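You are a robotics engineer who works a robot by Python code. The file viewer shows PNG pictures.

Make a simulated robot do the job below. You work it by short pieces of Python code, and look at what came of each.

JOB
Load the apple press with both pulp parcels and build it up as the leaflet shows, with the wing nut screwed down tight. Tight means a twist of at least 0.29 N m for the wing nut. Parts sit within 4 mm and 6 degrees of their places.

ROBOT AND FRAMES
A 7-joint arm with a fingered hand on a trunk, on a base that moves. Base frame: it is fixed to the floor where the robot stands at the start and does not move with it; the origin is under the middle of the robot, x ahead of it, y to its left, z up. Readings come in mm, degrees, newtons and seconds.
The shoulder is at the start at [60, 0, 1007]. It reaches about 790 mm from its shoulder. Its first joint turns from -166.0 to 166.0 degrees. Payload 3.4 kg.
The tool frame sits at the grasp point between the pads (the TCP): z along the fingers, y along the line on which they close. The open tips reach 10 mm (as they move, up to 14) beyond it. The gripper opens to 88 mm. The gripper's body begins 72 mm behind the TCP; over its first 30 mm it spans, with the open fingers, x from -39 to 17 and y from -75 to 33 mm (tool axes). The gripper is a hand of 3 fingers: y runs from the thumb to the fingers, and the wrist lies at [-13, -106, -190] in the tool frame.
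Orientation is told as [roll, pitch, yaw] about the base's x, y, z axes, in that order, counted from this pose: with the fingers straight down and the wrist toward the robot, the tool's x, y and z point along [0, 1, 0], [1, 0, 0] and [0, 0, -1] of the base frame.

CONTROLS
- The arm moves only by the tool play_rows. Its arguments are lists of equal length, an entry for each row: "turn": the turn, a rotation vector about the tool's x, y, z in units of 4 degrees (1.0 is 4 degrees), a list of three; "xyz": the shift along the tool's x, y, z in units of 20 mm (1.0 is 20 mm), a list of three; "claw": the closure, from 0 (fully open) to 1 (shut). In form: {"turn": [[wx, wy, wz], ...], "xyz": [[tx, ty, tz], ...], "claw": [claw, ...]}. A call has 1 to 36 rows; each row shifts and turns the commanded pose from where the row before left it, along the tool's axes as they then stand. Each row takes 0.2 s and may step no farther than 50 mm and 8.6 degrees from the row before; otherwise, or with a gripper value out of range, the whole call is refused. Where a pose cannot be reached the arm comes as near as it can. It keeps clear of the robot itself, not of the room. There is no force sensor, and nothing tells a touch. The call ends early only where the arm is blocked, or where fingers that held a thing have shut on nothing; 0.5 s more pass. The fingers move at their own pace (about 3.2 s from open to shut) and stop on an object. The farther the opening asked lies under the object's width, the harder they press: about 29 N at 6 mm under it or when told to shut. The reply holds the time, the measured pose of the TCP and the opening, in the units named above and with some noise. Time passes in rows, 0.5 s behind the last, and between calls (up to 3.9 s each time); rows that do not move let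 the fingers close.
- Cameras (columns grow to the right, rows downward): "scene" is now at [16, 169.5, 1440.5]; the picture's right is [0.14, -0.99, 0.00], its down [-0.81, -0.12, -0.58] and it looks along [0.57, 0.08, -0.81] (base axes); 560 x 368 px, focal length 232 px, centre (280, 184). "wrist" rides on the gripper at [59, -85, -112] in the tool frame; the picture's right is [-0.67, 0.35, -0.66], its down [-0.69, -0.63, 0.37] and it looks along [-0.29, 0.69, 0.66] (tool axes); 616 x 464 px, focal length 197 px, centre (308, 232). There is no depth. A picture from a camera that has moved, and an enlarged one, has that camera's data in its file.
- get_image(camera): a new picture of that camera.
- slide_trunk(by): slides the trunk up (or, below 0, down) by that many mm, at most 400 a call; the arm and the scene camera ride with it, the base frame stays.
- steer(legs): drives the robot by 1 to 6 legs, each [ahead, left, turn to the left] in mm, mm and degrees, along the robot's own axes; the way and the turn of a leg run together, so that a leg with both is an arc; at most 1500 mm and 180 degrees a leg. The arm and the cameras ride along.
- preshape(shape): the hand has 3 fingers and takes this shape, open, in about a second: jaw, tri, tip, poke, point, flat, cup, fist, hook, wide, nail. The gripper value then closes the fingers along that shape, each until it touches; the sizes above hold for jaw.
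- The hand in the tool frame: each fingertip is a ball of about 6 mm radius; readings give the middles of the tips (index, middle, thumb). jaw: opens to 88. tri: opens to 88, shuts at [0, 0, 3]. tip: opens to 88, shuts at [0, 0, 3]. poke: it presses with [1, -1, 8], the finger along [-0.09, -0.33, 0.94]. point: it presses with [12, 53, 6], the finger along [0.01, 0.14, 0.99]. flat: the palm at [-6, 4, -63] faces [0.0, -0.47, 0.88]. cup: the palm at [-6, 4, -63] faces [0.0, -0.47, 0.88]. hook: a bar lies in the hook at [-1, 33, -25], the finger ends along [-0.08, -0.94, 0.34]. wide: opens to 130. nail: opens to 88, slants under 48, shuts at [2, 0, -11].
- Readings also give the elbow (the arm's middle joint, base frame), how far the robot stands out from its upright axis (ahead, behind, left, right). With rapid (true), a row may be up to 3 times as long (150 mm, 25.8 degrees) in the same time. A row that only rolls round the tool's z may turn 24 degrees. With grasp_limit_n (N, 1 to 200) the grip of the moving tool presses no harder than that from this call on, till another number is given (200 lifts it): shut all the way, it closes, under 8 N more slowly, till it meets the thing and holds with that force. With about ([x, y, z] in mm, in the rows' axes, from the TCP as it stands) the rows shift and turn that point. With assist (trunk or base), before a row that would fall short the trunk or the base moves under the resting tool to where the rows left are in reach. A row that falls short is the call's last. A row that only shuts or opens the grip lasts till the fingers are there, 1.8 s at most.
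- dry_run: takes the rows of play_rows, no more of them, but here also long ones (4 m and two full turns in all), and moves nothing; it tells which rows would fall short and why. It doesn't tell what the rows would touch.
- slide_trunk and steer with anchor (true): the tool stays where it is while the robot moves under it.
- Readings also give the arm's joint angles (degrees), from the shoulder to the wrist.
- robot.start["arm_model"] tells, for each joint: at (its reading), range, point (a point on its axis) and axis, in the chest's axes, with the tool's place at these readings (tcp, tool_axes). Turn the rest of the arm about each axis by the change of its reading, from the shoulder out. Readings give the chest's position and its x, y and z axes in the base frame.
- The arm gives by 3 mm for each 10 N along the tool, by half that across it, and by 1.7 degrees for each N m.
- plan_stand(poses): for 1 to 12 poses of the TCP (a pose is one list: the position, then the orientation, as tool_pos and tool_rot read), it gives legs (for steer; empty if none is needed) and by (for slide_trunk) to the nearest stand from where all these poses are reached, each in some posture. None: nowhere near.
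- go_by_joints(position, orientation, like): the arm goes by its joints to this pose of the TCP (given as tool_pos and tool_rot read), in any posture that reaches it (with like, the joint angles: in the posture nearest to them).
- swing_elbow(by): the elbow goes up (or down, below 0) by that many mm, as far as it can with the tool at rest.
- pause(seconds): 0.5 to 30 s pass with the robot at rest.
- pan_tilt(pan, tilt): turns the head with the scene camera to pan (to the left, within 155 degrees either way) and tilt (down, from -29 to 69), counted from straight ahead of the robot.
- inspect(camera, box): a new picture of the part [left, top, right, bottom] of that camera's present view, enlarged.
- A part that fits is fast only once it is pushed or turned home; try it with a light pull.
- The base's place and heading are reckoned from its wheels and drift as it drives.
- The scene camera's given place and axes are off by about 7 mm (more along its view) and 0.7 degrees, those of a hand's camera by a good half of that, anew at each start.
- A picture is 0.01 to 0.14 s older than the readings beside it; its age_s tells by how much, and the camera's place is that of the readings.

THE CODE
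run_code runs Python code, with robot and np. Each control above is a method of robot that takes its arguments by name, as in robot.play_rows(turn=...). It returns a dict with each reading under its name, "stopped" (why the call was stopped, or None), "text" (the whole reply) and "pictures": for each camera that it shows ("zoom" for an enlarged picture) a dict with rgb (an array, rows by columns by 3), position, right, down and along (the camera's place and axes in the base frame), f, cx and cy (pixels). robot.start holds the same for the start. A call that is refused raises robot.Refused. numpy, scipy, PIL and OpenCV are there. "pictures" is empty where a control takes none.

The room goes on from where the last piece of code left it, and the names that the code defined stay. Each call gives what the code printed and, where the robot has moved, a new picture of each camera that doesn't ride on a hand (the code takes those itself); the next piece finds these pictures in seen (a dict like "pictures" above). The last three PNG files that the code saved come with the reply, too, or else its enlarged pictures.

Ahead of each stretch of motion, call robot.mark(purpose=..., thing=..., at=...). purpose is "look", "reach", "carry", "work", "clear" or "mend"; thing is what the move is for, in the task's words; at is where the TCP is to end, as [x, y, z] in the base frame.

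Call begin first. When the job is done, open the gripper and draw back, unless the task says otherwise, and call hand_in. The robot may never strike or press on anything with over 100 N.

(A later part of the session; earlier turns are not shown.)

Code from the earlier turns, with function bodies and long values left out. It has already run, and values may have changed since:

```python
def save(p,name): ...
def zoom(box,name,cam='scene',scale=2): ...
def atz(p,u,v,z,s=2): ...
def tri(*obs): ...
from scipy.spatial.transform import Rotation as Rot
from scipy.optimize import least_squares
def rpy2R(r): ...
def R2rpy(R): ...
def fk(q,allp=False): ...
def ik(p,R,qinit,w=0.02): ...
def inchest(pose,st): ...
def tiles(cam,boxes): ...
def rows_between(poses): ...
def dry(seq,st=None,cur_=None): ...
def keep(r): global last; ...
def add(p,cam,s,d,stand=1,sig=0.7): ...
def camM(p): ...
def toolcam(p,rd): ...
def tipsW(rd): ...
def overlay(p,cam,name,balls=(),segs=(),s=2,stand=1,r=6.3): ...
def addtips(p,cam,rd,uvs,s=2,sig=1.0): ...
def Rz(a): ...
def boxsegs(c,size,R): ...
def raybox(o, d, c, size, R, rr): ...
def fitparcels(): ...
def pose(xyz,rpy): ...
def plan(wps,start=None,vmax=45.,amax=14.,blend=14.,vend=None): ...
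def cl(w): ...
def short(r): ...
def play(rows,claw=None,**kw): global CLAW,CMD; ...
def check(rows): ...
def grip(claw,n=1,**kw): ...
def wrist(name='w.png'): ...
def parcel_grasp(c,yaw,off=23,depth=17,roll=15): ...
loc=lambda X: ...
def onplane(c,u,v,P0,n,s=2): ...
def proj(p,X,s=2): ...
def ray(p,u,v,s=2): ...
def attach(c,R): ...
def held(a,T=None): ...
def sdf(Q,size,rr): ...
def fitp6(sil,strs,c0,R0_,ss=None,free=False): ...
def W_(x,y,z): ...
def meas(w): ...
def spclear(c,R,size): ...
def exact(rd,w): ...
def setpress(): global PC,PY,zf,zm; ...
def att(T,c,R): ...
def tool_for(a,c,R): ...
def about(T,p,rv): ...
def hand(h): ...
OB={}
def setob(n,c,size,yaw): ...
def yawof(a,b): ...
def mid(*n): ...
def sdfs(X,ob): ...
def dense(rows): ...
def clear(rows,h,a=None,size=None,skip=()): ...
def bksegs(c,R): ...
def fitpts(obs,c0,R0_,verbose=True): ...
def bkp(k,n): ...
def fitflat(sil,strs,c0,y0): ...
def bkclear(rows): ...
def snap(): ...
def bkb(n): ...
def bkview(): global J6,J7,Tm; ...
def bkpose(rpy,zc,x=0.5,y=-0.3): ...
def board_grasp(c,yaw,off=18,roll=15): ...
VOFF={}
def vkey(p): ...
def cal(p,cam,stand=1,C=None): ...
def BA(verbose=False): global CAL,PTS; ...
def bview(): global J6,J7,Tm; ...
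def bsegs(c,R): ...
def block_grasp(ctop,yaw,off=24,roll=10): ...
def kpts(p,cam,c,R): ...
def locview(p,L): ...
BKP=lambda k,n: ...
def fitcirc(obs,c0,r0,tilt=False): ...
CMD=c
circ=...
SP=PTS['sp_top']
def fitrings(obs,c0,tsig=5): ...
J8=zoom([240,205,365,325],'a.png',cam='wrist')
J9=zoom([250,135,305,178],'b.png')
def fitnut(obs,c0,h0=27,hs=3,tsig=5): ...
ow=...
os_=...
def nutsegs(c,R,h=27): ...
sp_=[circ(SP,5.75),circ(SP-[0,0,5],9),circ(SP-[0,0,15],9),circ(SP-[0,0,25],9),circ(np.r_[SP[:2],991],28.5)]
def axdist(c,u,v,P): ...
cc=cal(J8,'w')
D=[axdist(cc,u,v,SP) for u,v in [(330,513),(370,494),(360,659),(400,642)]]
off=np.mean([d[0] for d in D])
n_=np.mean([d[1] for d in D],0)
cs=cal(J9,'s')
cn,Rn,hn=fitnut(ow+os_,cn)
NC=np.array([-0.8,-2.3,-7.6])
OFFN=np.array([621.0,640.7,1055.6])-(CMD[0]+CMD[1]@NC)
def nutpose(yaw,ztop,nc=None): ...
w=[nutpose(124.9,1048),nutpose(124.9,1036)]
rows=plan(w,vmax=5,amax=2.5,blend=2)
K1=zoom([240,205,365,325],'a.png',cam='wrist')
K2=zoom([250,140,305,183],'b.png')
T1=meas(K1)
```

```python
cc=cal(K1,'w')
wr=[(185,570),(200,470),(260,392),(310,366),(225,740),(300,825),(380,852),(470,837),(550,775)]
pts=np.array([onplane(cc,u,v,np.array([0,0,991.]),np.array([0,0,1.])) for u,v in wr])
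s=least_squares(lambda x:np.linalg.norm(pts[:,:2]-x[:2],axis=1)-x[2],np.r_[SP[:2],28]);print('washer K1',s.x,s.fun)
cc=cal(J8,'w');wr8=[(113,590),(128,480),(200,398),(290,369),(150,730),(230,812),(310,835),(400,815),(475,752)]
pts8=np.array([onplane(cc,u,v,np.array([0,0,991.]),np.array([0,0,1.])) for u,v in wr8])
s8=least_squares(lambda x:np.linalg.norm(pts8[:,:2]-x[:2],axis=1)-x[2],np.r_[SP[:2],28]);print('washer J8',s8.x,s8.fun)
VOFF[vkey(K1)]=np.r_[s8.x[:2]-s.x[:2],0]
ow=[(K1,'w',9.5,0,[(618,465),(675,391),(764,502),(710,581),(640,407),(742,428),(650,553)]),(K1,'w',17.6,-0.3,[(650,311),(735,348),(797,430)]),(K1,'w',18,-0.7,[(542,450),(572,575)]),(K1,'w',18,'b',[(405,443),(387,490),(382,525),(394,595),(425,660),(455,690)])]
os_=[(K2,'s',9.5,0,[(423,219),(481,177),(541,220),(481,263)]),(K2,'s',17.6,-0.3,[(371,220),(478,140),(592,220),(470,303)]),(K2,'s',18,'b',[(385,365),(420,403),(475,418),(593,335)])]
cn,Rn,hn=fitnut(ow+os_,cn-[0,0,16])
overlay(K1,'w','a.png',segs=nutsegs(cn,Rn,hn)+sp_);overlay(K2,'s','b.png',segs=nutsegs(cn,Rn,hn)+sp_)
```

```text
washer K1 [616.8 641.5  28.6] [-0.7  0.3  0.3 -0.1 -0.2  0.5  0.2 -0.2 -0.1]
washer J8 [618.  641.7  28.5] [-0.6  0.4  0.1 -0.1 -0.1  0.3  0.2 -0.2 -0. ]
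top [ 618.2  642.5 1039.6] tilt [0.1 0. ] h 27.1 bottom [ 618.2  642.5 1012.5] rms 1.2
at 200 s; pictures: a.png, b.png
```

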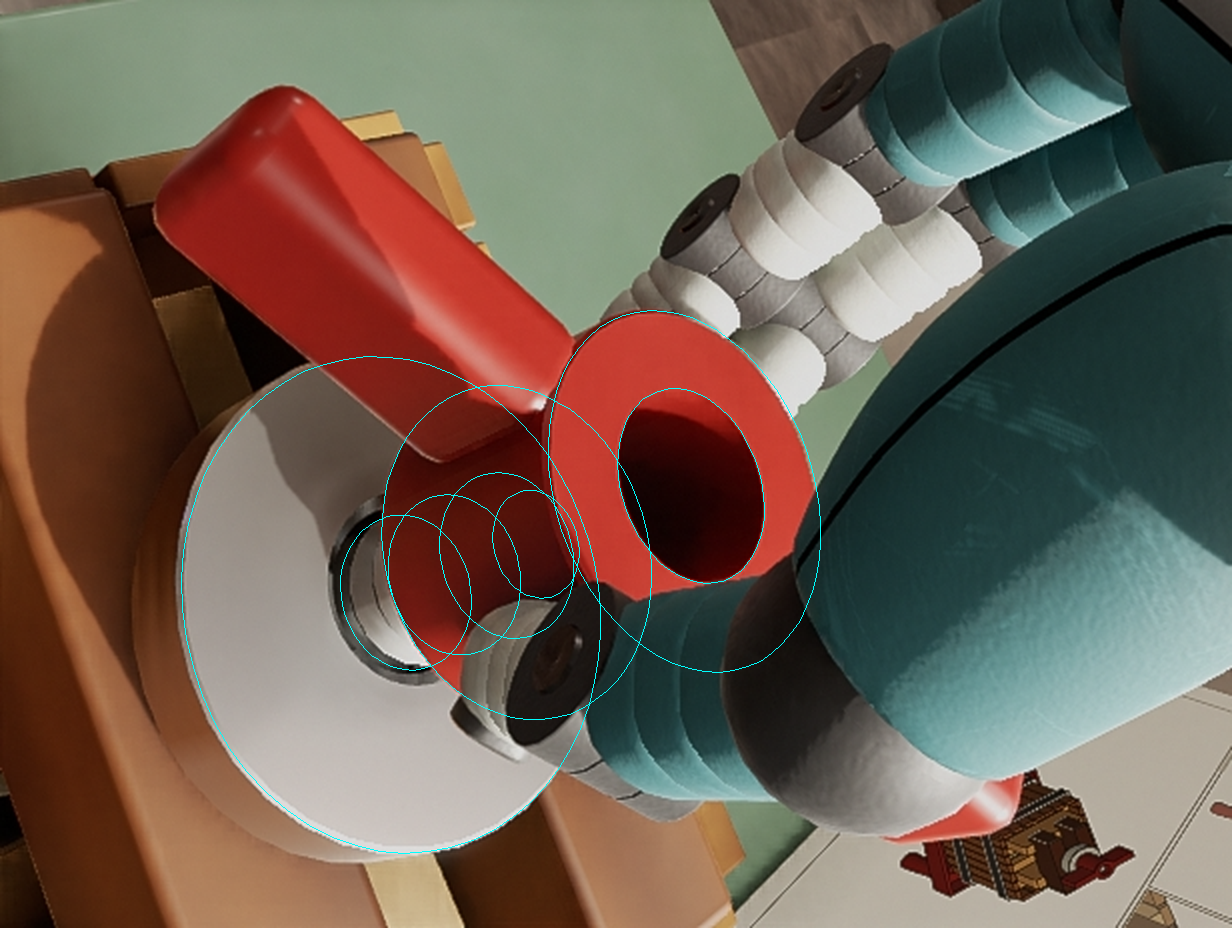

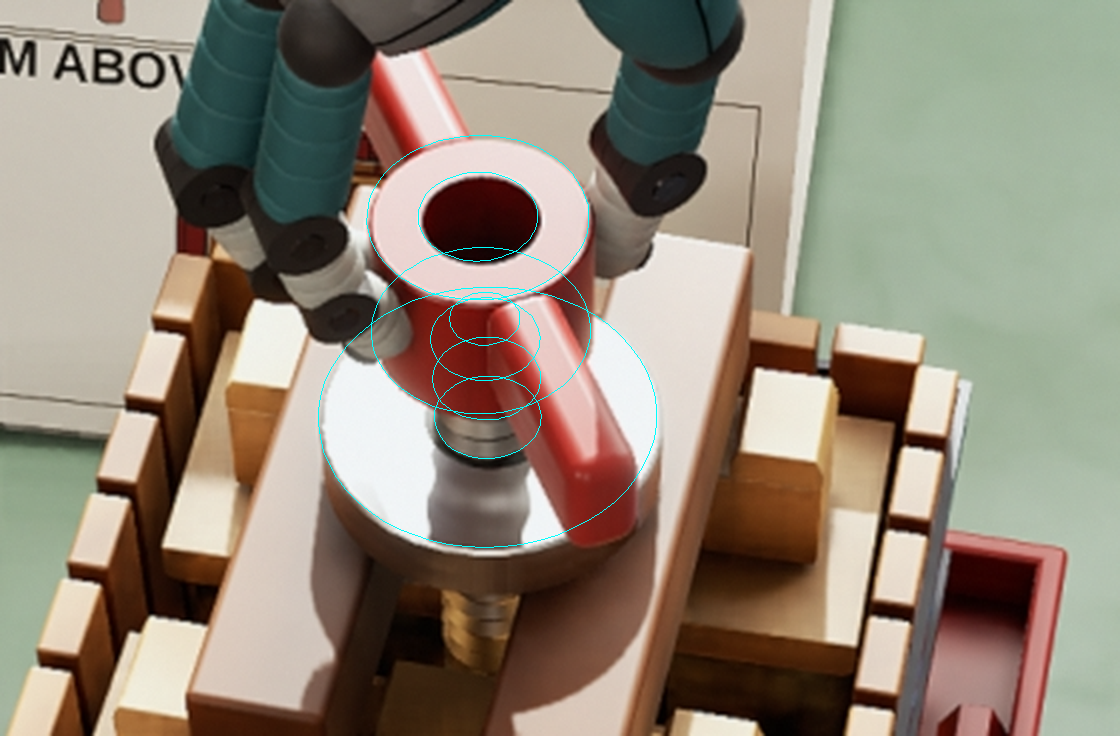

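```python
NC=np.array([-1.3,-2.1,-7.6])
def prof(total,vmax=8.4,a=2.8):
    # angle profile with gentle start and stop
    s=np.linspace(0,abs(total),2000);sm=(s[1:]+s[:-1])/2
    v=np.minimum(vmax,np.minimum(np.sqrt(2*a*sm+.2),np.sqrt(2*a*(s[-1]-sm)+.2)));t=np.r_[0,np.cumsum(np.diff(s)/v)];N=int(np.ceil(t[-1]))
    return np.interp(np.linspace(0,t[-1],N+1)[1:],t,s)/abs(total)
u=prof(185)
rows=[nutpose(124.9-185*x,1036-1.5*x) for x in u]
clear(rows,last) if False else None
robot.mark(purpose='work',thing='wing nut',at=[float(x) for x in rows[-1][0]+OFFN])
if check(rows): r=play(rows)
K3=zoom([240,205,365,325],'a.png',cam='wrist');K4=zoom([245,135,315,190],'b.png')
T3=meas(K3);print(T3[0],R2rpy(T3[1]))
```

```text
25 rows: every row is in reach
stopped None t 205.7 pos [619.3, 640.6, 1028.4] rot [0.2, 0.0, -60.1] w 24.7 tips [[4.8, 18.4, 3.1], [-9.0, 18.0, 2.9], [1.2, -23.2, 2.7]] q [-48.9, 35.1, -4.9, 70.8, -31.1, 89.6, 116.7] chest z 1076.5
   >> joints allow a turn about the tool's z of: [30.0, -90.0]
   cmd [ 617.4  641.4 1026.9] [  0.    0.  -60.1] err [ 1.9 -0.8  1.5] rows 25
[ 618.8  640.3 1028.6] [  0.2  -0.  -60.1]
at 206 s; pictures: scene, a.png, b.png
```

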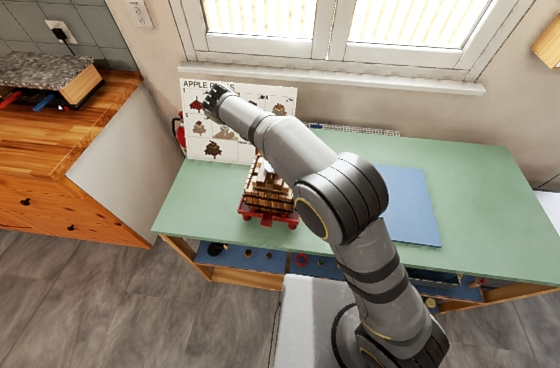

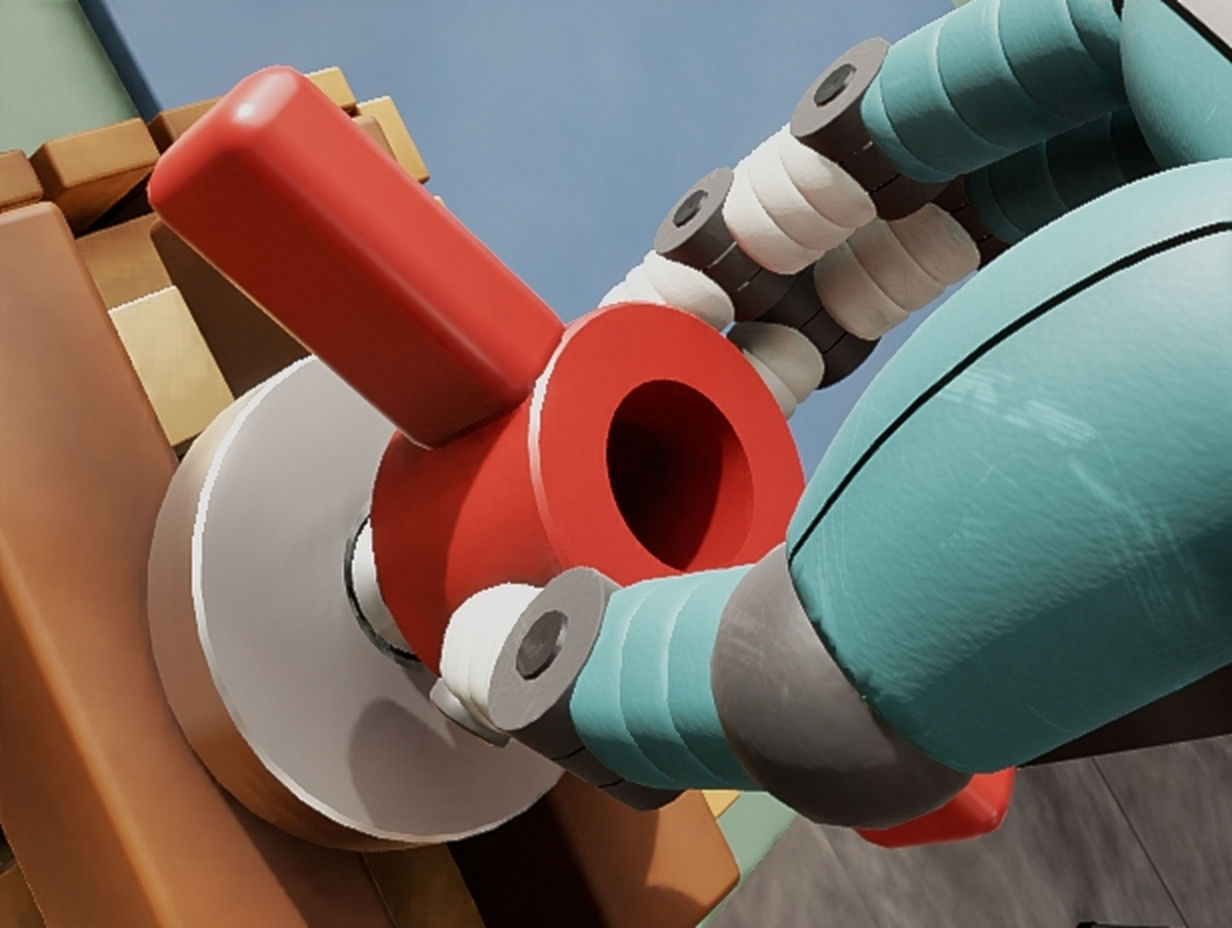

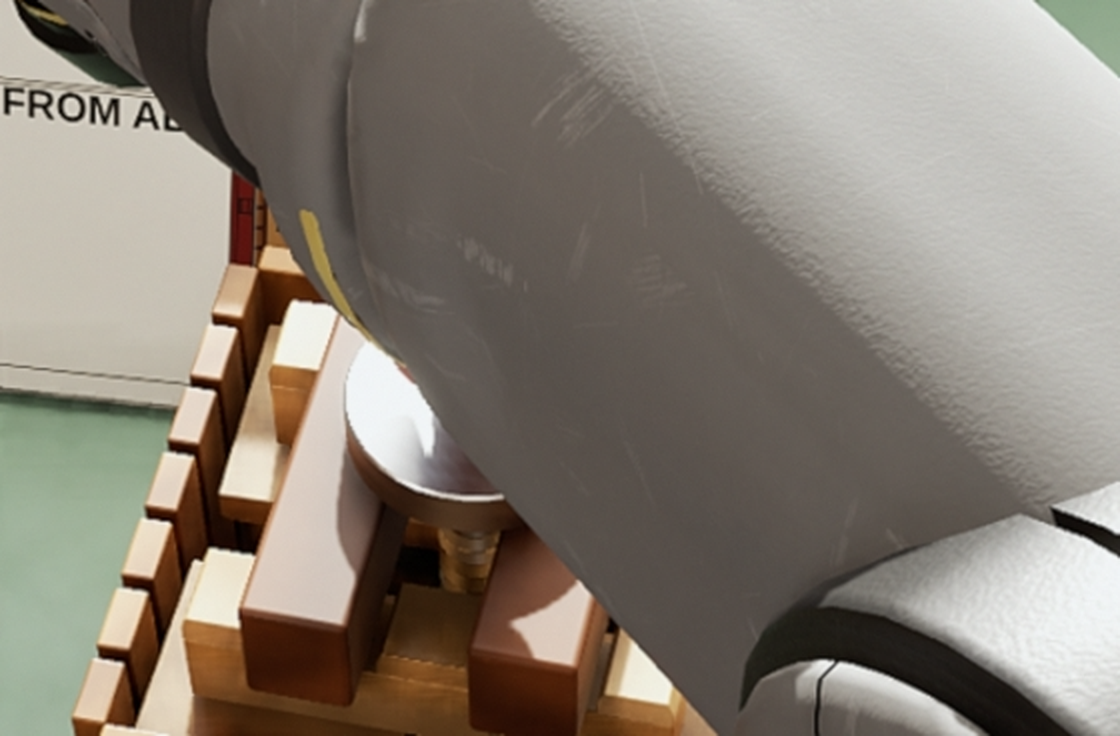

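```python
def relfit(p,hole,top,cham,bot,wash,h=27.2):
    VOFF.pop(vkey(p),None);cc=cal(p,'w');n=np.array([0,0,1.])
    def f(x):
        res=[]
        for r,c,uvs in [(9.5,x[:3],hole),(17.6,x[:3]-.3*n,top),(18,x[:3]-.7*n,cham),(18,x[:3]-h*n,bot),(28.5,np.r_[x[:2]+x[4:6],x[3]],wash)]:
            for u,v in uvs: res.append((np.linalg.norm(onplane(cc,u,v,c,n)-c)-r)/.2)
        return np.r_[res,(x[4:6]-[-0.4,-0.4])/.3]
    s=least_squares(f,np.r_[SP[:2],1036,991,0,0]);print('nut',s.x[:3],'washer z',s.x[3].round(1),'gap top-washer',(s.x[2]-s.x[3]).round(2),s.x[4:],'rms',s.fun.std().round(2));return s.x
relfit(K1,ow[0][4],ow[1][4],ow[2][4],ow[3][4],wr)
x3=relfit(K3,[(607,455),(665,379),(752,490),(628,397),(728,413),(640,545)],[(640,301),(725,340),(787,425)],[(528,445),(556,562)],[(397,430),(377,478),(371,515),(383,585),(410,645),(435,675)],[(197,570),(212,470),(262,388),(312,357),(240,735),(320,818),(400,842),(480,828),(555,780)])
print(OB.keys())
```

```text
nut [ 617.1  642.2 1039.8] washer z 991.0 gap top-washer 48.82 [-0.3 -0.7] rms 1.18
nut [ 617.4  641.1 1036.6] washer z 991.1 gap top-washer 45.56 [-0.3 -0.2] rms 1.2
dict_keys(['spindle', 'tray', 'mat', 'p1', 'p2', 'leaflet', 'bN', 'bF', 'bL', 'bR', 'rR', 'plR', 'rF', 'plF', 'kR', 'kL', 'washer'])
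at 206 s; pictures: none, as the robot has not moved
```

```python
rows=[nutpose(-60.1,1036.5),nutpose(-60.1,1038.2)]
robot.mark(purpose='work',thing='wing nut',at=[float(x) for x in rows[-1][0]+OFFN])
r=play(rows)
K5=zoom([240,205,365,325],'a.png',cam='wrist')
T5=meas(K5);print(T5[0],R2rpy(T5[1]))
```

```text
stopped None t 206.4 pos [619.9, 641.9, 1028.7] rot [0.1, 0.0, -60.1] w 25.1 tips [[4.8, 18.4, 3.1], [-9.0, 18.0, 2.9], [1.2, -23.2, 2.7]] q [-48.9, 35.2, -4.9, 70.4, -31.0, 89.9, 116.5] chest z 1076.3
   >> joints allow a turn about the tool's z of: [30.0, -90.0]
   cmd [ 617.4  641.4 1030.6] [  0.    0.  -60.1] err [ 2.5  0.5 -1.9] rows 2
[ 618.7  641.3 1029. ] [  0.   -0.  -60.2]
at 206 s; pictures: scene, a.png
```

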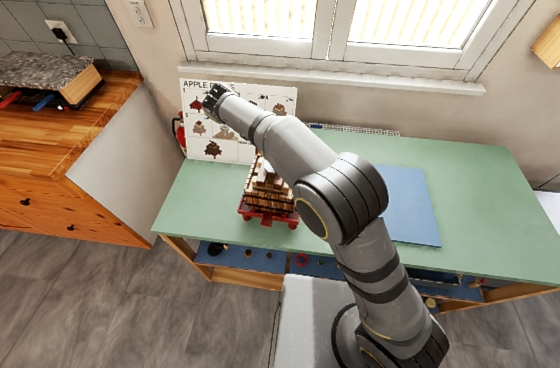

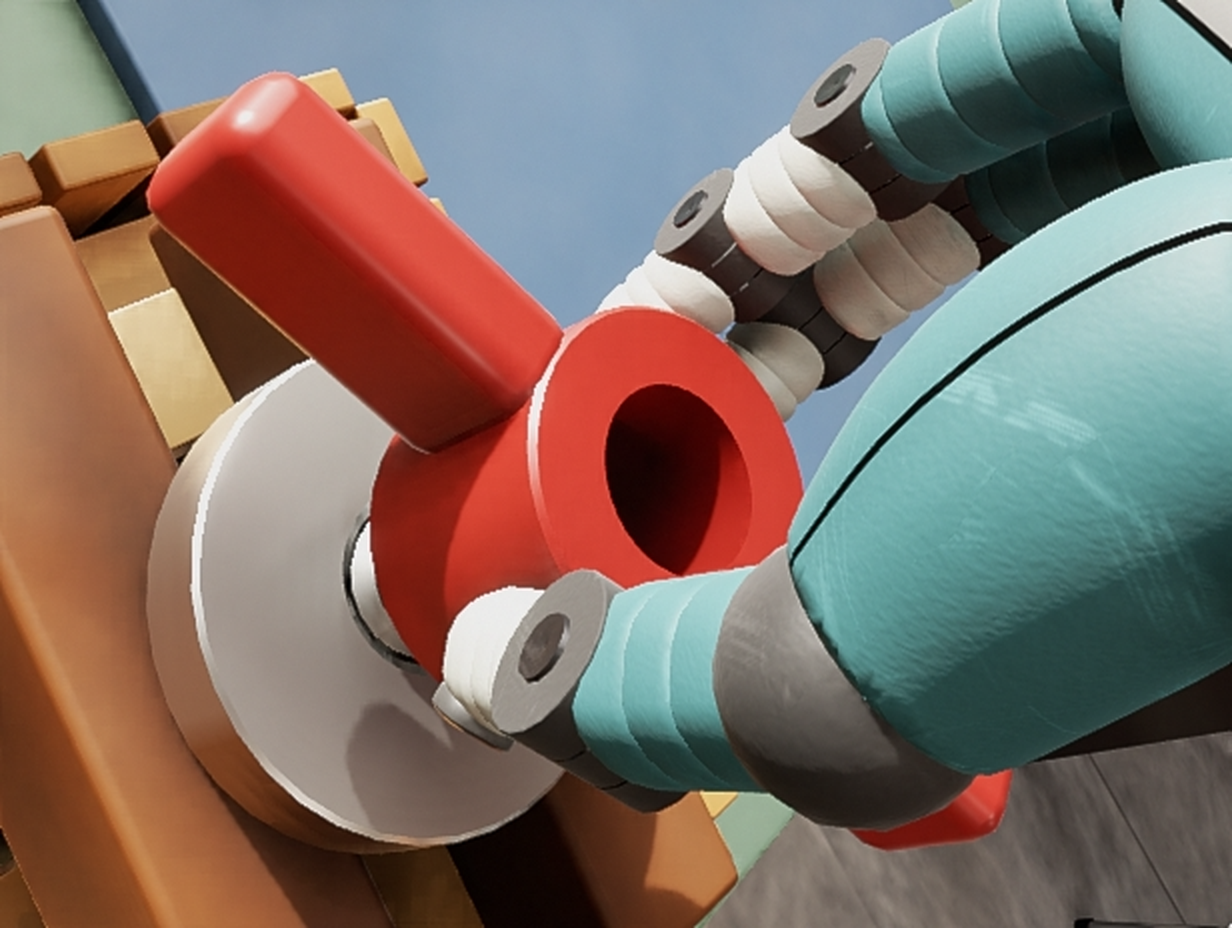

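```python
AX=SP[:2]-np.array([2.6,-0.4])      # spindle axis in commanded coordinates
TH=np.array([0,-44.5,2.])           # thumb tip at 76 mm opening
def thumbpose(phi,rad,z,yaw,alpha):
    R=rpy2R([0,0,yaw])@Rot.from_rotvec([-np.radians(alpha),0,0]).as_matrix()
    P=np.r_[AX+rad*np.array([np.cos(np.radians(phi)),np.sin(np.radians(phi))]),z]
    return (P-R@TH,R)
P0=CMD[0]+CMD[1]@TH;d=P0[:2]-AX;phi0=np.degrees(np.arctan2(d[1],d[0]));print(P0,phi0,np.linalg.norm(d))
ZT0=1036.5
rows=[];meta=[]
for k,(a,z) in enumerate([(0,1027),(0,1027),(0,1027),(1,1027),(4,1027),(9,1027),(14,1027),(18,1027),(19,1027)]):
    rows.append(thumbpose(phi0,42.4-.4*k/8,z,-60.1,a));meta.append(ZT0)
YE=60.;phiE=YE+180-720
u=prof(phi0-phiE,vmax=27,a=7)
for x in u:
    ph=phi0+(phiE-phi0)*x;zt=ZT0-5.8*max(0,47-ph)/360
    rows.append(thumbpose(ph,42,zt-9.5,-60.1+(YE+60.1)*x,19));meta.append(zt)
print(len(rows))
H=hand(44)
for T,zt in list(zip(rows,meta))[6::3]:
    X=T[0]+H[:,:3]@T[1].T;rr=np.linalg.norm(X[:,:2]-AX,axis=1)
    dd=np.hypot(np.maximum(rr-55,0),np.maximum(X[:,2]-zt,0))-H[:,3];dd[10:12]=99
    print(R2rpy(T[1]),T[0],'min clear',dd.min().round(1),dd.argmin(),'lowest other z',np.delete(X[:,2]-H[:,3],[10,11]).min().round(0))
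T,X=rows_between([CMD]+rows);print(np.linalg.norm(T,axis=1).max()*4,np.linalg.norm(X,axis=1).max()*20)
print(robot.dry_run(turn=T,xyz=X,claw=[cl(76)]*len(T))['text'])
```

```text
[ 595.2  680.  1028.6] 118.62433176823603 42.97660544001046
35
[  0.  -14.  -60.1] [ 616.9  642.2 1039.7] min clear 4.4 0 lowest other z 1041.0
[  0.  -19.  -59.3] [ 619.6  644.9 1043.4] min clear 11.9 0 lowest other z 1048.0
[ -0.  -19.  -48.5] [ 663.8  647.9 1043.4] min clear 13.2 12 lowest other z 1048.0
[ -0.  -19.  -32.3] [ 690.3  605.9 1042.3] min clear 13.2 12 lowest other z 1047.0
[ -0.  -19.  -16.2] [ 648.1  589.4 1041. ] min clear 13.2 12 lowest other z 1046.0
[  0.  -19.   -0.1] [ 615.2  642.7 1039.7] min clear 11.9 0 lowest other z 1045.0
[  0.  -19.   16.1] [ 649.1  695.3 1038.4] min clear 13.2 12 lowest other z 1043.0
[  0.  -19.   32.2] [ 690.7  677.6 1037.1] min clear 13.2 12 lowest other z 1042.0
[  0.  -19.   48.4] [ 663.   636.1 1035.8] min clear 13.2 12 lowest other z 1041.0
[  0.  -19.   59.2] [ 618.7  640.  1035. ] min clear 11.9 0 lowest other z 1040.0
5.379556425162245 23.251059351689236
every row is in reach
fingertips at the last pose, as now bent (base frame): [[622.0, 659.0, 1038.0], [634.0, 652.0, 1038.0], [606.0, 624.0, 1024.0]]
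at 206 s; pictures: scene
```

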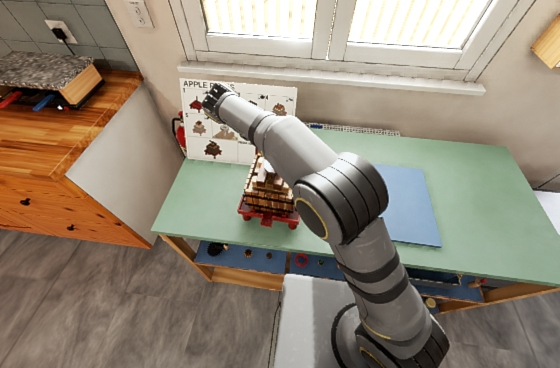

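```python
robot.mark(purpose='work',thing='wing nut',at=[float(x) for x in rows[-1][0]+OFFN])
r=play(rows[:9],cl(76),grasp_limit_n=200)
th=np.array(r['fingertips'][2]);print('thumb',th)
if abs(th[1]-TH[1])<3.5:
    r=play(rows[9:])
    K6=zoom([150,150,430,400],'a.png',cam='wrist');K7=zoom([240,135,320,190],'b.png')
    T6=meas(K6);print(T6[0],R2rpy(T6[1]))
```

```text
stopped None t 208.8 pos [617.6, 642.3, 1044.5] rot [0.0, -19.1, -60.2] w 76.5 tips [[5.2, 44.0, 4.1], [-9.2, 42.9, 3.7], [0.4, -45.1, 1.6]] q [-56.8, 44.1, -9.1, 62.1, -42.8, 101.7, 118.2] chest z 1076.5
   >> joints allow a turn about the tool's z of: [20.0, -220.0]
   cmd [ 616.3  643.2 1043.4] [ -0.  -19.  -60.1] err [ 1.3 -0.9  1.1] rows 9
thumb [  0.4 -45.1   1.6]
stopped None t 215.3 pos [617.1, 639.4, 1033.0] rot [-0.2, -18.9, 60.1] w 75.6 tips [[5.2, 44.0, 4.1], [-9.2, 42.9, 3.7], [0.4, -45.1, 1.6]] q [55.4, 35.7, 90.0, 121.9, -52.0, 8.9, 12.7] chest z 1077.0
   >> joints allow a turn about the tool's z of: [20.0, -180.0]
   cmd [ 615.5  641.8 1034.9] [  0. -19.  60.] err [ 1.6 -2.4 -1.9] rows 26
[ 617.7  640.1 1033. ] [ -0.3 -18.8  60.1]
at 215 s; pictures: scene, a.png, b.png
```

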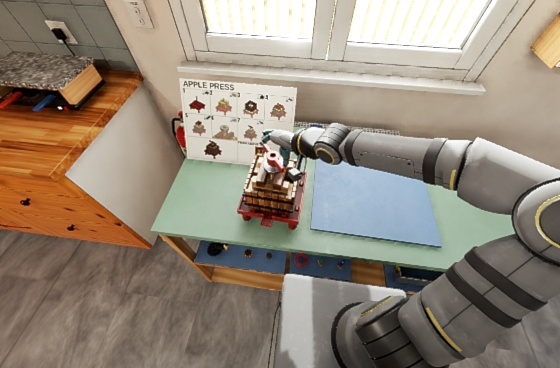

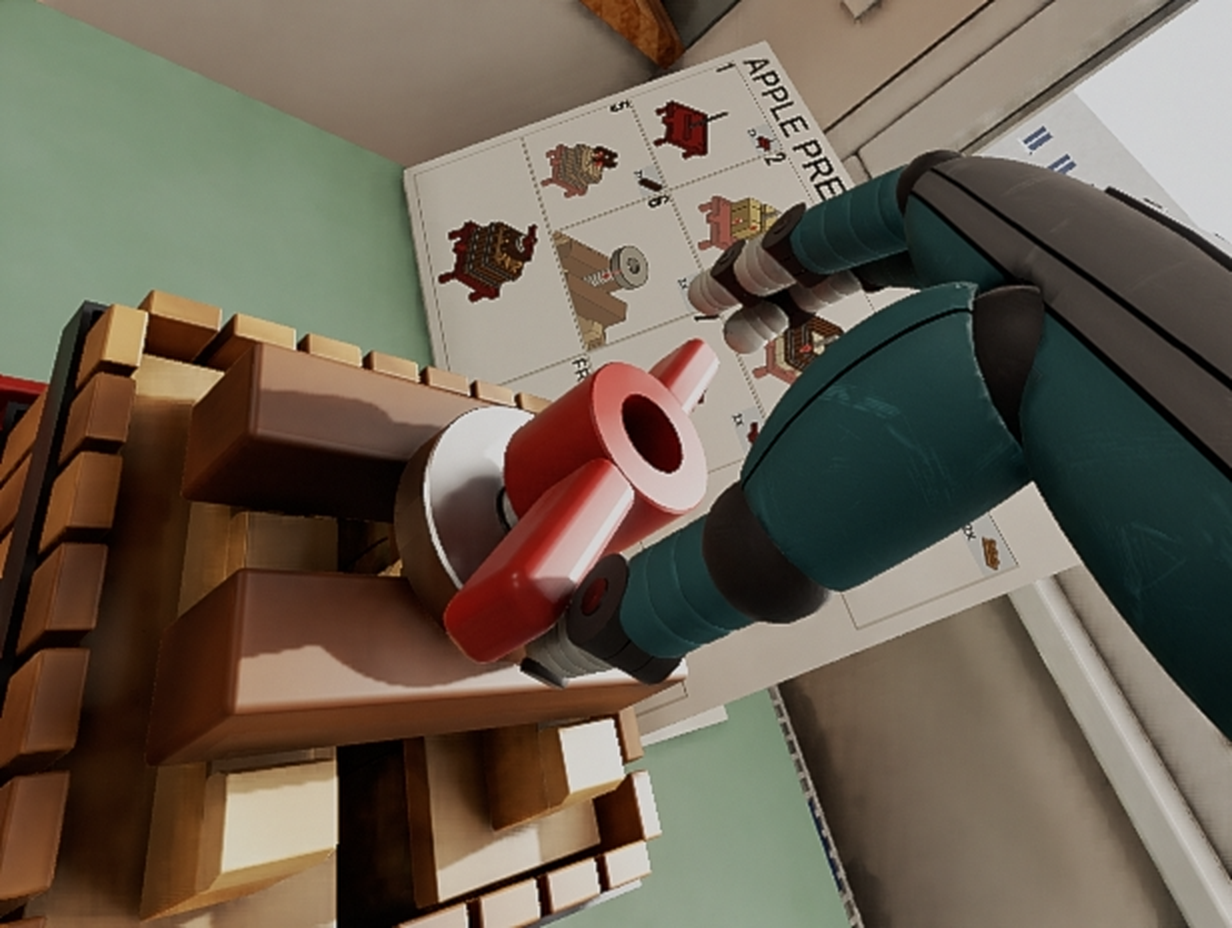

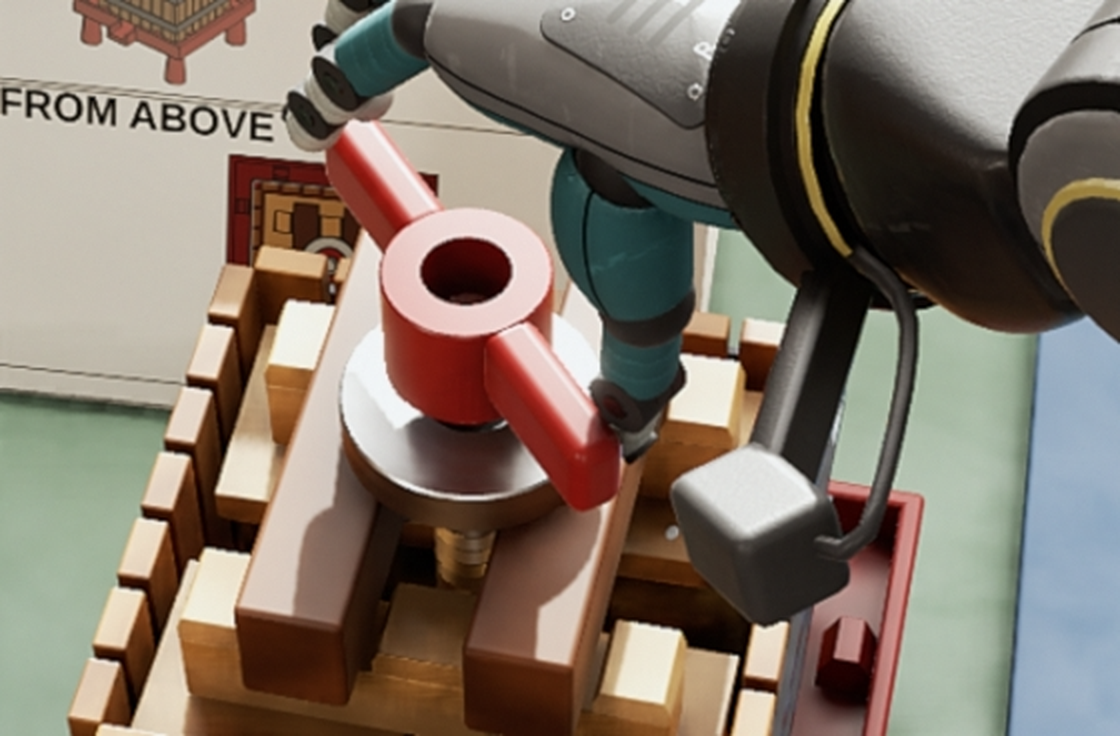

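```python
K8=zoom([220,225,345,340],'a.png',cam='wrist');K9=zoom([250,140,305,183],'b.png')
T8=meas(K8);print(T8[0],R2rpy(T8[1]));print(last)
```

```text
[ 617.7  640.1 1033. ] [ -0.3 -18.8  60.1]
{'stopped': None, 'time_s': 215.3, 'tool_pos': [617.1, 639.4, 1033.0], 'tool_rot': [-0.2, -18.9, 60.1], 'gripper_width': 75.6, 'shape': 'jaw', 'fingertips': [[5.2, 44.0, 4.1], [-9.2, 42.9, 3.7], [0.4, -45.1, 1.6]], 'joint angles': [55.4, 35.7, 90.0, 121.9, -52.0, 8.9, 12.7], 'elbow': [392.4, 247.5, 1288.3], "joints allow a turn about the tool's z of": [20.0, -180.0], 'trunk travel left (down, up)': [-550.0, 40.0], 'robot x, y, heading': [206.3, 328.0, 7.3], 'stands out': [495.0, 254.0, 303.0, 258.0], 'chest position': [204.9, 330.0, 1077.0], 'chest axes': [[0.9914, 0.1307, 0.0002], [-0.1307, 0.9914, -0.0004], [-0.0002, 0.0004, 1.0]], 'head pan, tilt': [8.2, 54.5]}
at 215 s; pictures: a.png, b.png
```

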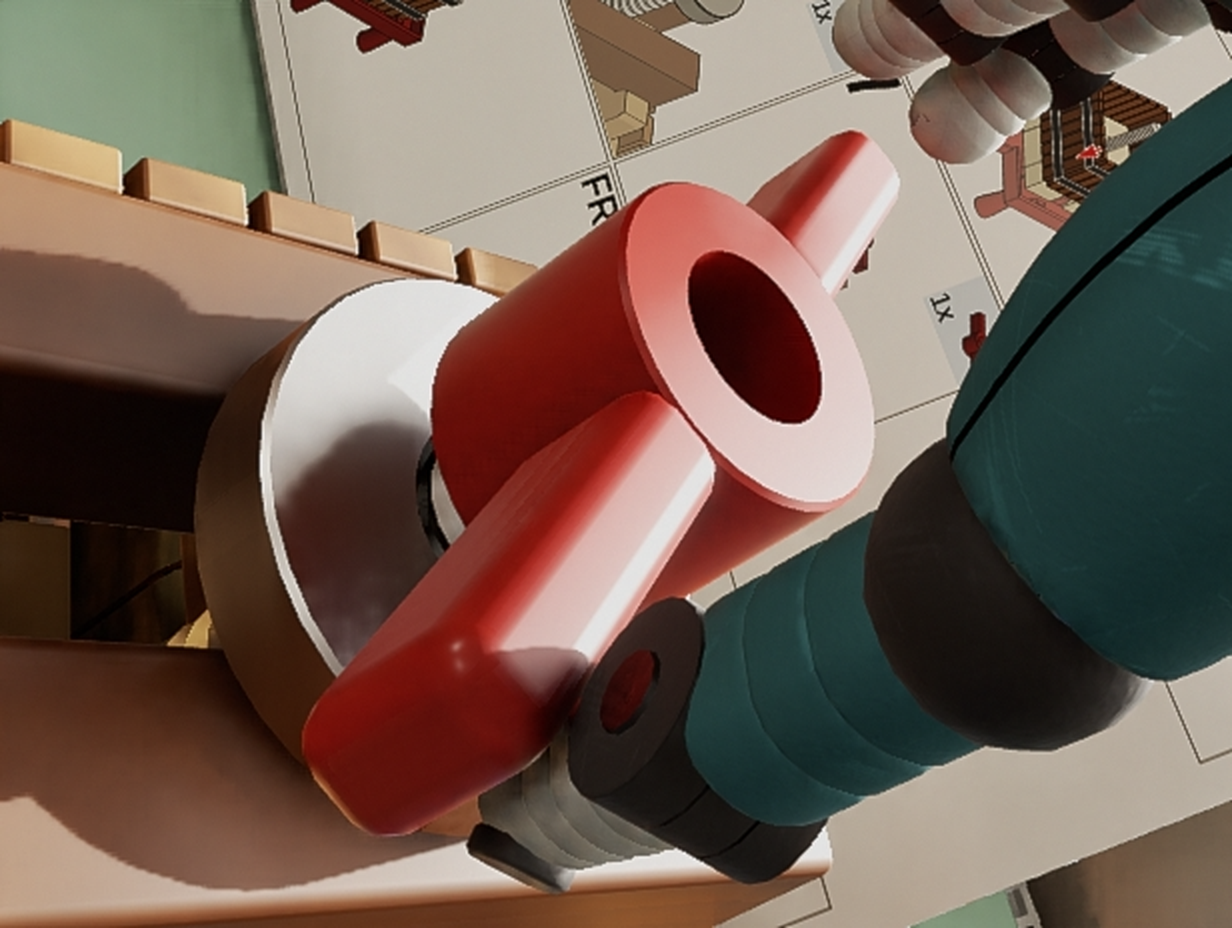

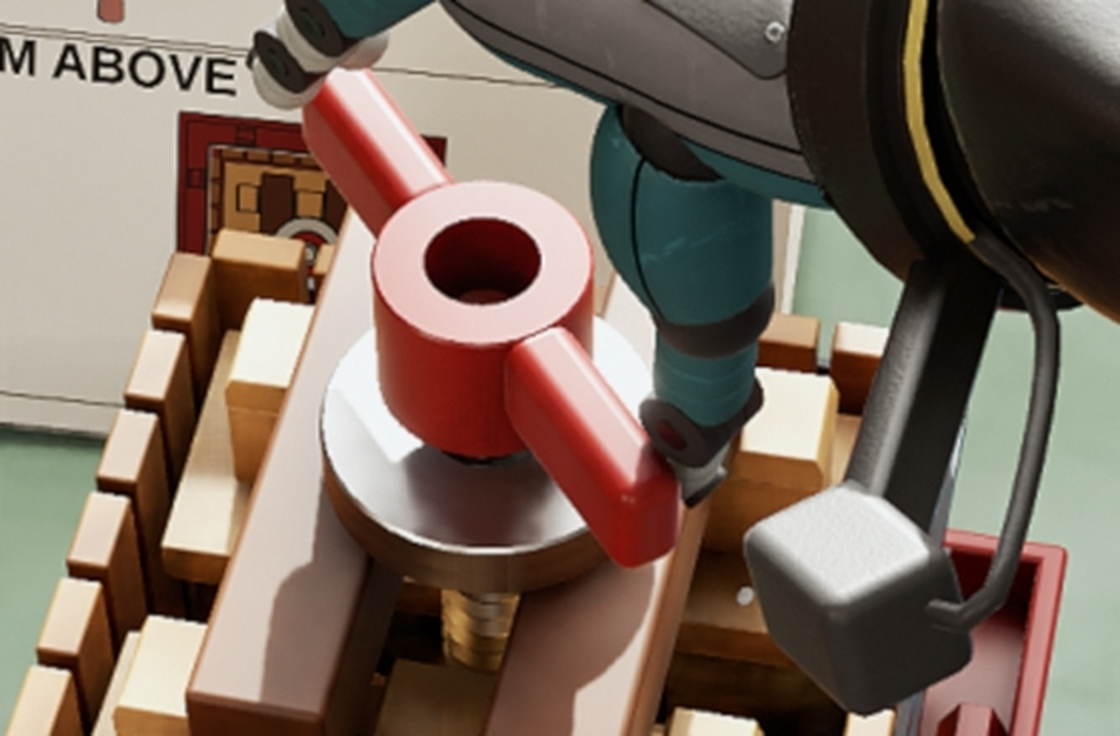

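```python
h8=[(688,290),(722,251),(822,380),(790,423),(775,280),(725,370)];t8=[(680,182),(760,215),(850,328),(874,425),(850,495)];c8=[(619,265),(650,380),(760,497)]
b8=[(460,331),(438,370),(431,410),(440,470),(463,520)];w8=[(265,460),(280,375),(330,305),(420,278),(495,294),(285,570),(338,672)]
for h in (27.2,28,28.7): x8=relfit(K8,h8,t8,c8,b8,w8,h)
def zaxis(p,u,v):
    o,d=ray(cal(p,'s'),u,v);t=((SP[:2]-o[:2])@d[:2])/(d[:2]@d[:2]);return (o+t*d)
print('scene K2',zaxis(K2,482,220),'K9',zaxis(K9,483,261))
print('bottom front K2',[atz(cal(K2,'s'),475,418,z) for z in (1010,1012)],'K9',[atz(cal(K9,'s'),478,457,z) for z in (1000,1002)])
def wingsegs(zt,ang):
    R=Rz(ang);c=np.r_[SP[:2],zt]
    return [[c+R@[sx*a,b,dz] for a,b in [(18,-5.5),(54.5,-5.5),(54.5,5.5),(18,5.5)]] for sx in (1,-1) for dz in (0,-18)]
zt=zaxis(K9,483,261)[2]
overlay(K9,'s','b.png',segs=nutsegs(np.r_[SP[:2],zt],np.eye(3),28)+wingsegs(zt,44)+sp_[-1:],balls=tipsW(exact(last,K8)))
```

```text
nut [ 617.3  642.4 1029.6] washer z 991.1 gap top-washer 38.49 [-0.3 -0.7] rms 1.28
nut [ 618.4  643.1 1028.9] washer z 990.0 gap top-washer 38.86 [-0.6 -0.6] rms 1.46
nut [ 619.3  643.7 1028.3] washer z 989.1 gap top-washer 39.18 [-0.9 -0.5] rms 1.87
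scene K2 [ 618.4  641.9 1038.7] K9 [ 618.4  641.8 1028.8]
bottom front K2 [array([ 601.8,  638.8, 1010. ]), array([ 600.2,  638.3, 1012. ])] K9 [array([ 601.7,  638.4, 1000. ]), array([ 600.1,  637.9, 1002. ])]
at 215 s; pictures: b.png
```

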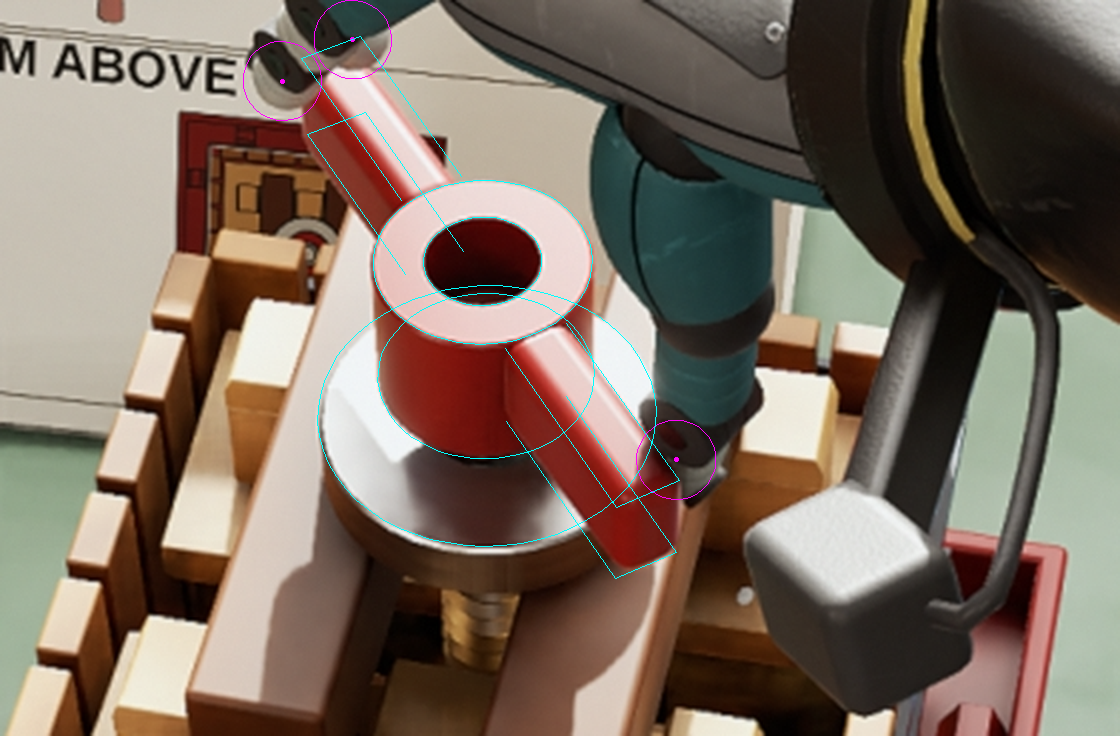

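```python
AM=robot.start['arm_model'];print(AM)
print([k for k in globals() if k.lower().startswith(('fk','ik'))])
```

```text
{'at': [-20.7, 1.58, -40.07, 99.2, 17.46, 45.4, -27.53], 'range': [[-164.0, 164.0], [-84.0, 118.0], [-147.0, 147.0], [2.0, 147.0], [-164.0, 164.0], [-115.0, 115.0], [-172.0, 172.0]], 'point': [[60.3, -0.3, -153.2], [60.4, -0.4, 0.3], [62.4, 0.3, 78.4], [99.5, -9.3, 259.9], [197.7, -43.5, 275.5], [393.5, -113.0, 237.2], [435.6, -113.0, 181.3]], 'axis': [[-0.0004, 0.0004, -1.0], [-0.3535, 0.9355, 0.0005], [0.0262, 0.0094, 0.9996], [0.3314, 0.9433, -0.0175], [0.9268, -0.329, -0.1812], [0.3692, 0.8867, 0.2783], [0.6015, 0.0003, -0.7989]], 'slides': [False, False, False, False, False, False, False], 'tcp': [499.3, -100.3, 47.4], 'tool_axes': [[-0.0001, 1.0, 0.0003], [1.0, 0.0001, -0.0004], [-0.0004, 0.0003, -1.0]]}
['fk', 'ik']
at 215 s; pictures: none, as the robot has not moved
```

```python
SAX=SP[:2]-np.array([2.6,-0.9]);AX=np.array(AM['axis']);AX=AX/np.linalg.norm(AX,axis=1)[:,None]
TH=np.array([0.4,-45.1,1.6])
def thumbpose(phi,rad,z,yaw,alpha):
    R=rpy2R([0,0,yaw])@Rot.from_rotvec([-np.radians(alpha),0,0]).as_matrix()
    P=np.r_[SAX+rad*np.array([np.cos(np.radians(phi)),np.sin(np.radians(phi))]),z]
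    return (P-R@TH,R)
Cp=np.array(last['chest position']);CR=np.array(last['chest axes']).T
def simq(rows):
    q=np.array(last['joint angles']);Q=[q]
    for T in rows:
        q,e=ik(CR.T@(T[0]-Cp),CR.T@T[1],q);Q.append(q)
    return np.array(Q)
def crank2(YE,al=19,vmax=27):
    phi0=240.;phiE=YE+180-720;u=prof(phi0-phiE,vmax=vmax,a=6);rows=[]
    for x in u:
        ph=phi0+(phiE-phi0)*x;zt=1029.2-5*(phi0-ph)/360;y=min(1,x*4);y=y*(2-y)
        rows.append(thumbpose(ph,41,zt-8.5,60+(YE-60)*y,al))
    return rows
for YE in (60,100,115):
    rr=crank2(YE);Q=simq(rr);print(YE,len(rr),'q6',Q[:,5].round(0),'\n max step',np.abs(np.diff(Q,axis=0)).max(0),'end',Q[-1])
```

```text
60 31 q6 [ 9.  9.  8.  6.  5.  4.  5.  7.  9. 12. 14. 15. 15. 14. 12.  9.  6.  4.  3.  3.  4.  7.  9. 11. 13. 13. 12. 11.  9.  7.  6.  6.] 
 max step [9.7 4.8 8.  4.8 1.8 2.9 4. ] end [ 54.   33.2  87.5 122.5 -45.5   6.    7.6]
100 30 q6 [ 9. 11. 14. 19. 26. 33. 39. 45. 49. 52. 55. 56. 57. 56. 55. 52. 49. 47. 45. 45. 46. 48. 50. 53. 55. 56. 56. 55. 55. 54. 54.] 
 max step [6.4 8.  1.3 7.8 1.7 6.9 9.4] end [ 41.3  81.2  99.4  97.4 -43.7  53.5 -44.8]
115 29 q6 [ 9. 11. 17. 25. 34. 44. 53. 60. 65. 68. 71. 72. 72. 71. 69. 66. 63. 61. 60. 60. 61. 64. 67. 70. 71. 72. 71. 71. 70. 70.] 
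 max step [ 7.7 10.7  1.9  9.7  3.1  9.8 12.9] end [ 32.8  85.  101.4  84.1 -39.5  69.6 -59.1]
at 215 s; pictures: none, as the robot has not moved
```

```python
YE=133.;phi0=240.;phiE=YE-9+180-720;u=prof(phi0-phiE,vmax=27,a=6);rows=[]
for x in u:
    ph=phi0+(phiE-phi0)*x;zt=1029.2-5*(phi0-ph)/360;y=min(1,x*4);y=.5*y*(2-y)+.5*x
    rows.append(thumbpose(ph,41+1.5*x**4,zt-8.5,60+(YE-60)*y,19))
Q=simq(rows);print(len(rows),'q6',Q[:,5].round(0),'end',Q[-1],OB['leaflet'])
clear(rows,44,skip=('spindle',))
if check(rows):
    robot.mark(purpose='work',thing='wing nut',at=[float(x) for x in rows[-1][0]+OFFN])
    r=play(rows)
    L1=zoom([200,200,365,350],'a.png',cam='wrist');L2=zoom([250,140,305,183],'b.png')
    T_=meas(L1);print(T_[0],R2rpy(T_[1]))
```

```text
29 q6 [ 9. 11. 14. 20. 27. 35. 42. 49. 55. 59. 63. 66. 68. 69. 68. 67. 66. 65. 65. 66. 69. 73. 78. 83. 87. 89. 89. 89. 89. 89.] end [ 22.   86.  102.5  67.9 -36.5  88.6 -73.2] (array([870., 790., 960.]), array([ 10., 400., 360.]), array([[ 1. , -0.1,  0.3],
       [ 0.1,  1. ,  0. ],
       [-0.3,  0. ,  1. ]]))
hand {'kR': (24.5, 'row', 28, 'ball', 10), 'kL': (25.2, 'row', 23, 'ball', 10), 'washer': (12.7, 'row', 24, 'ball', 10)}
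29 rows: every row is in reach
stopped None t 221.7 pos [613.6, 639.2, 1027.7] rot [0.3, -19.1, 132.9] w 78.6 tips [[5.2, 44.0, 4.1], [-9.2, 42.9, 3.7], [1.2, -46.5, 1.8]] q [21.2, 85.8, 102.5, 66.4, -36.4, 89.2, -73.2] chest z 1076.1
   >> joints allow a turn about the tool's z of: [220.0, -30.0]
   cmd [ 611.1  638.6 1027.8] [  0. -19. 133.] err [ 2.5  0.6 -0.1] rows 29
[ 613.5  638.7 1025.6] [  0.2 -19.  132.7]
at 222 s; pictures: scene, a.png, b.png
```

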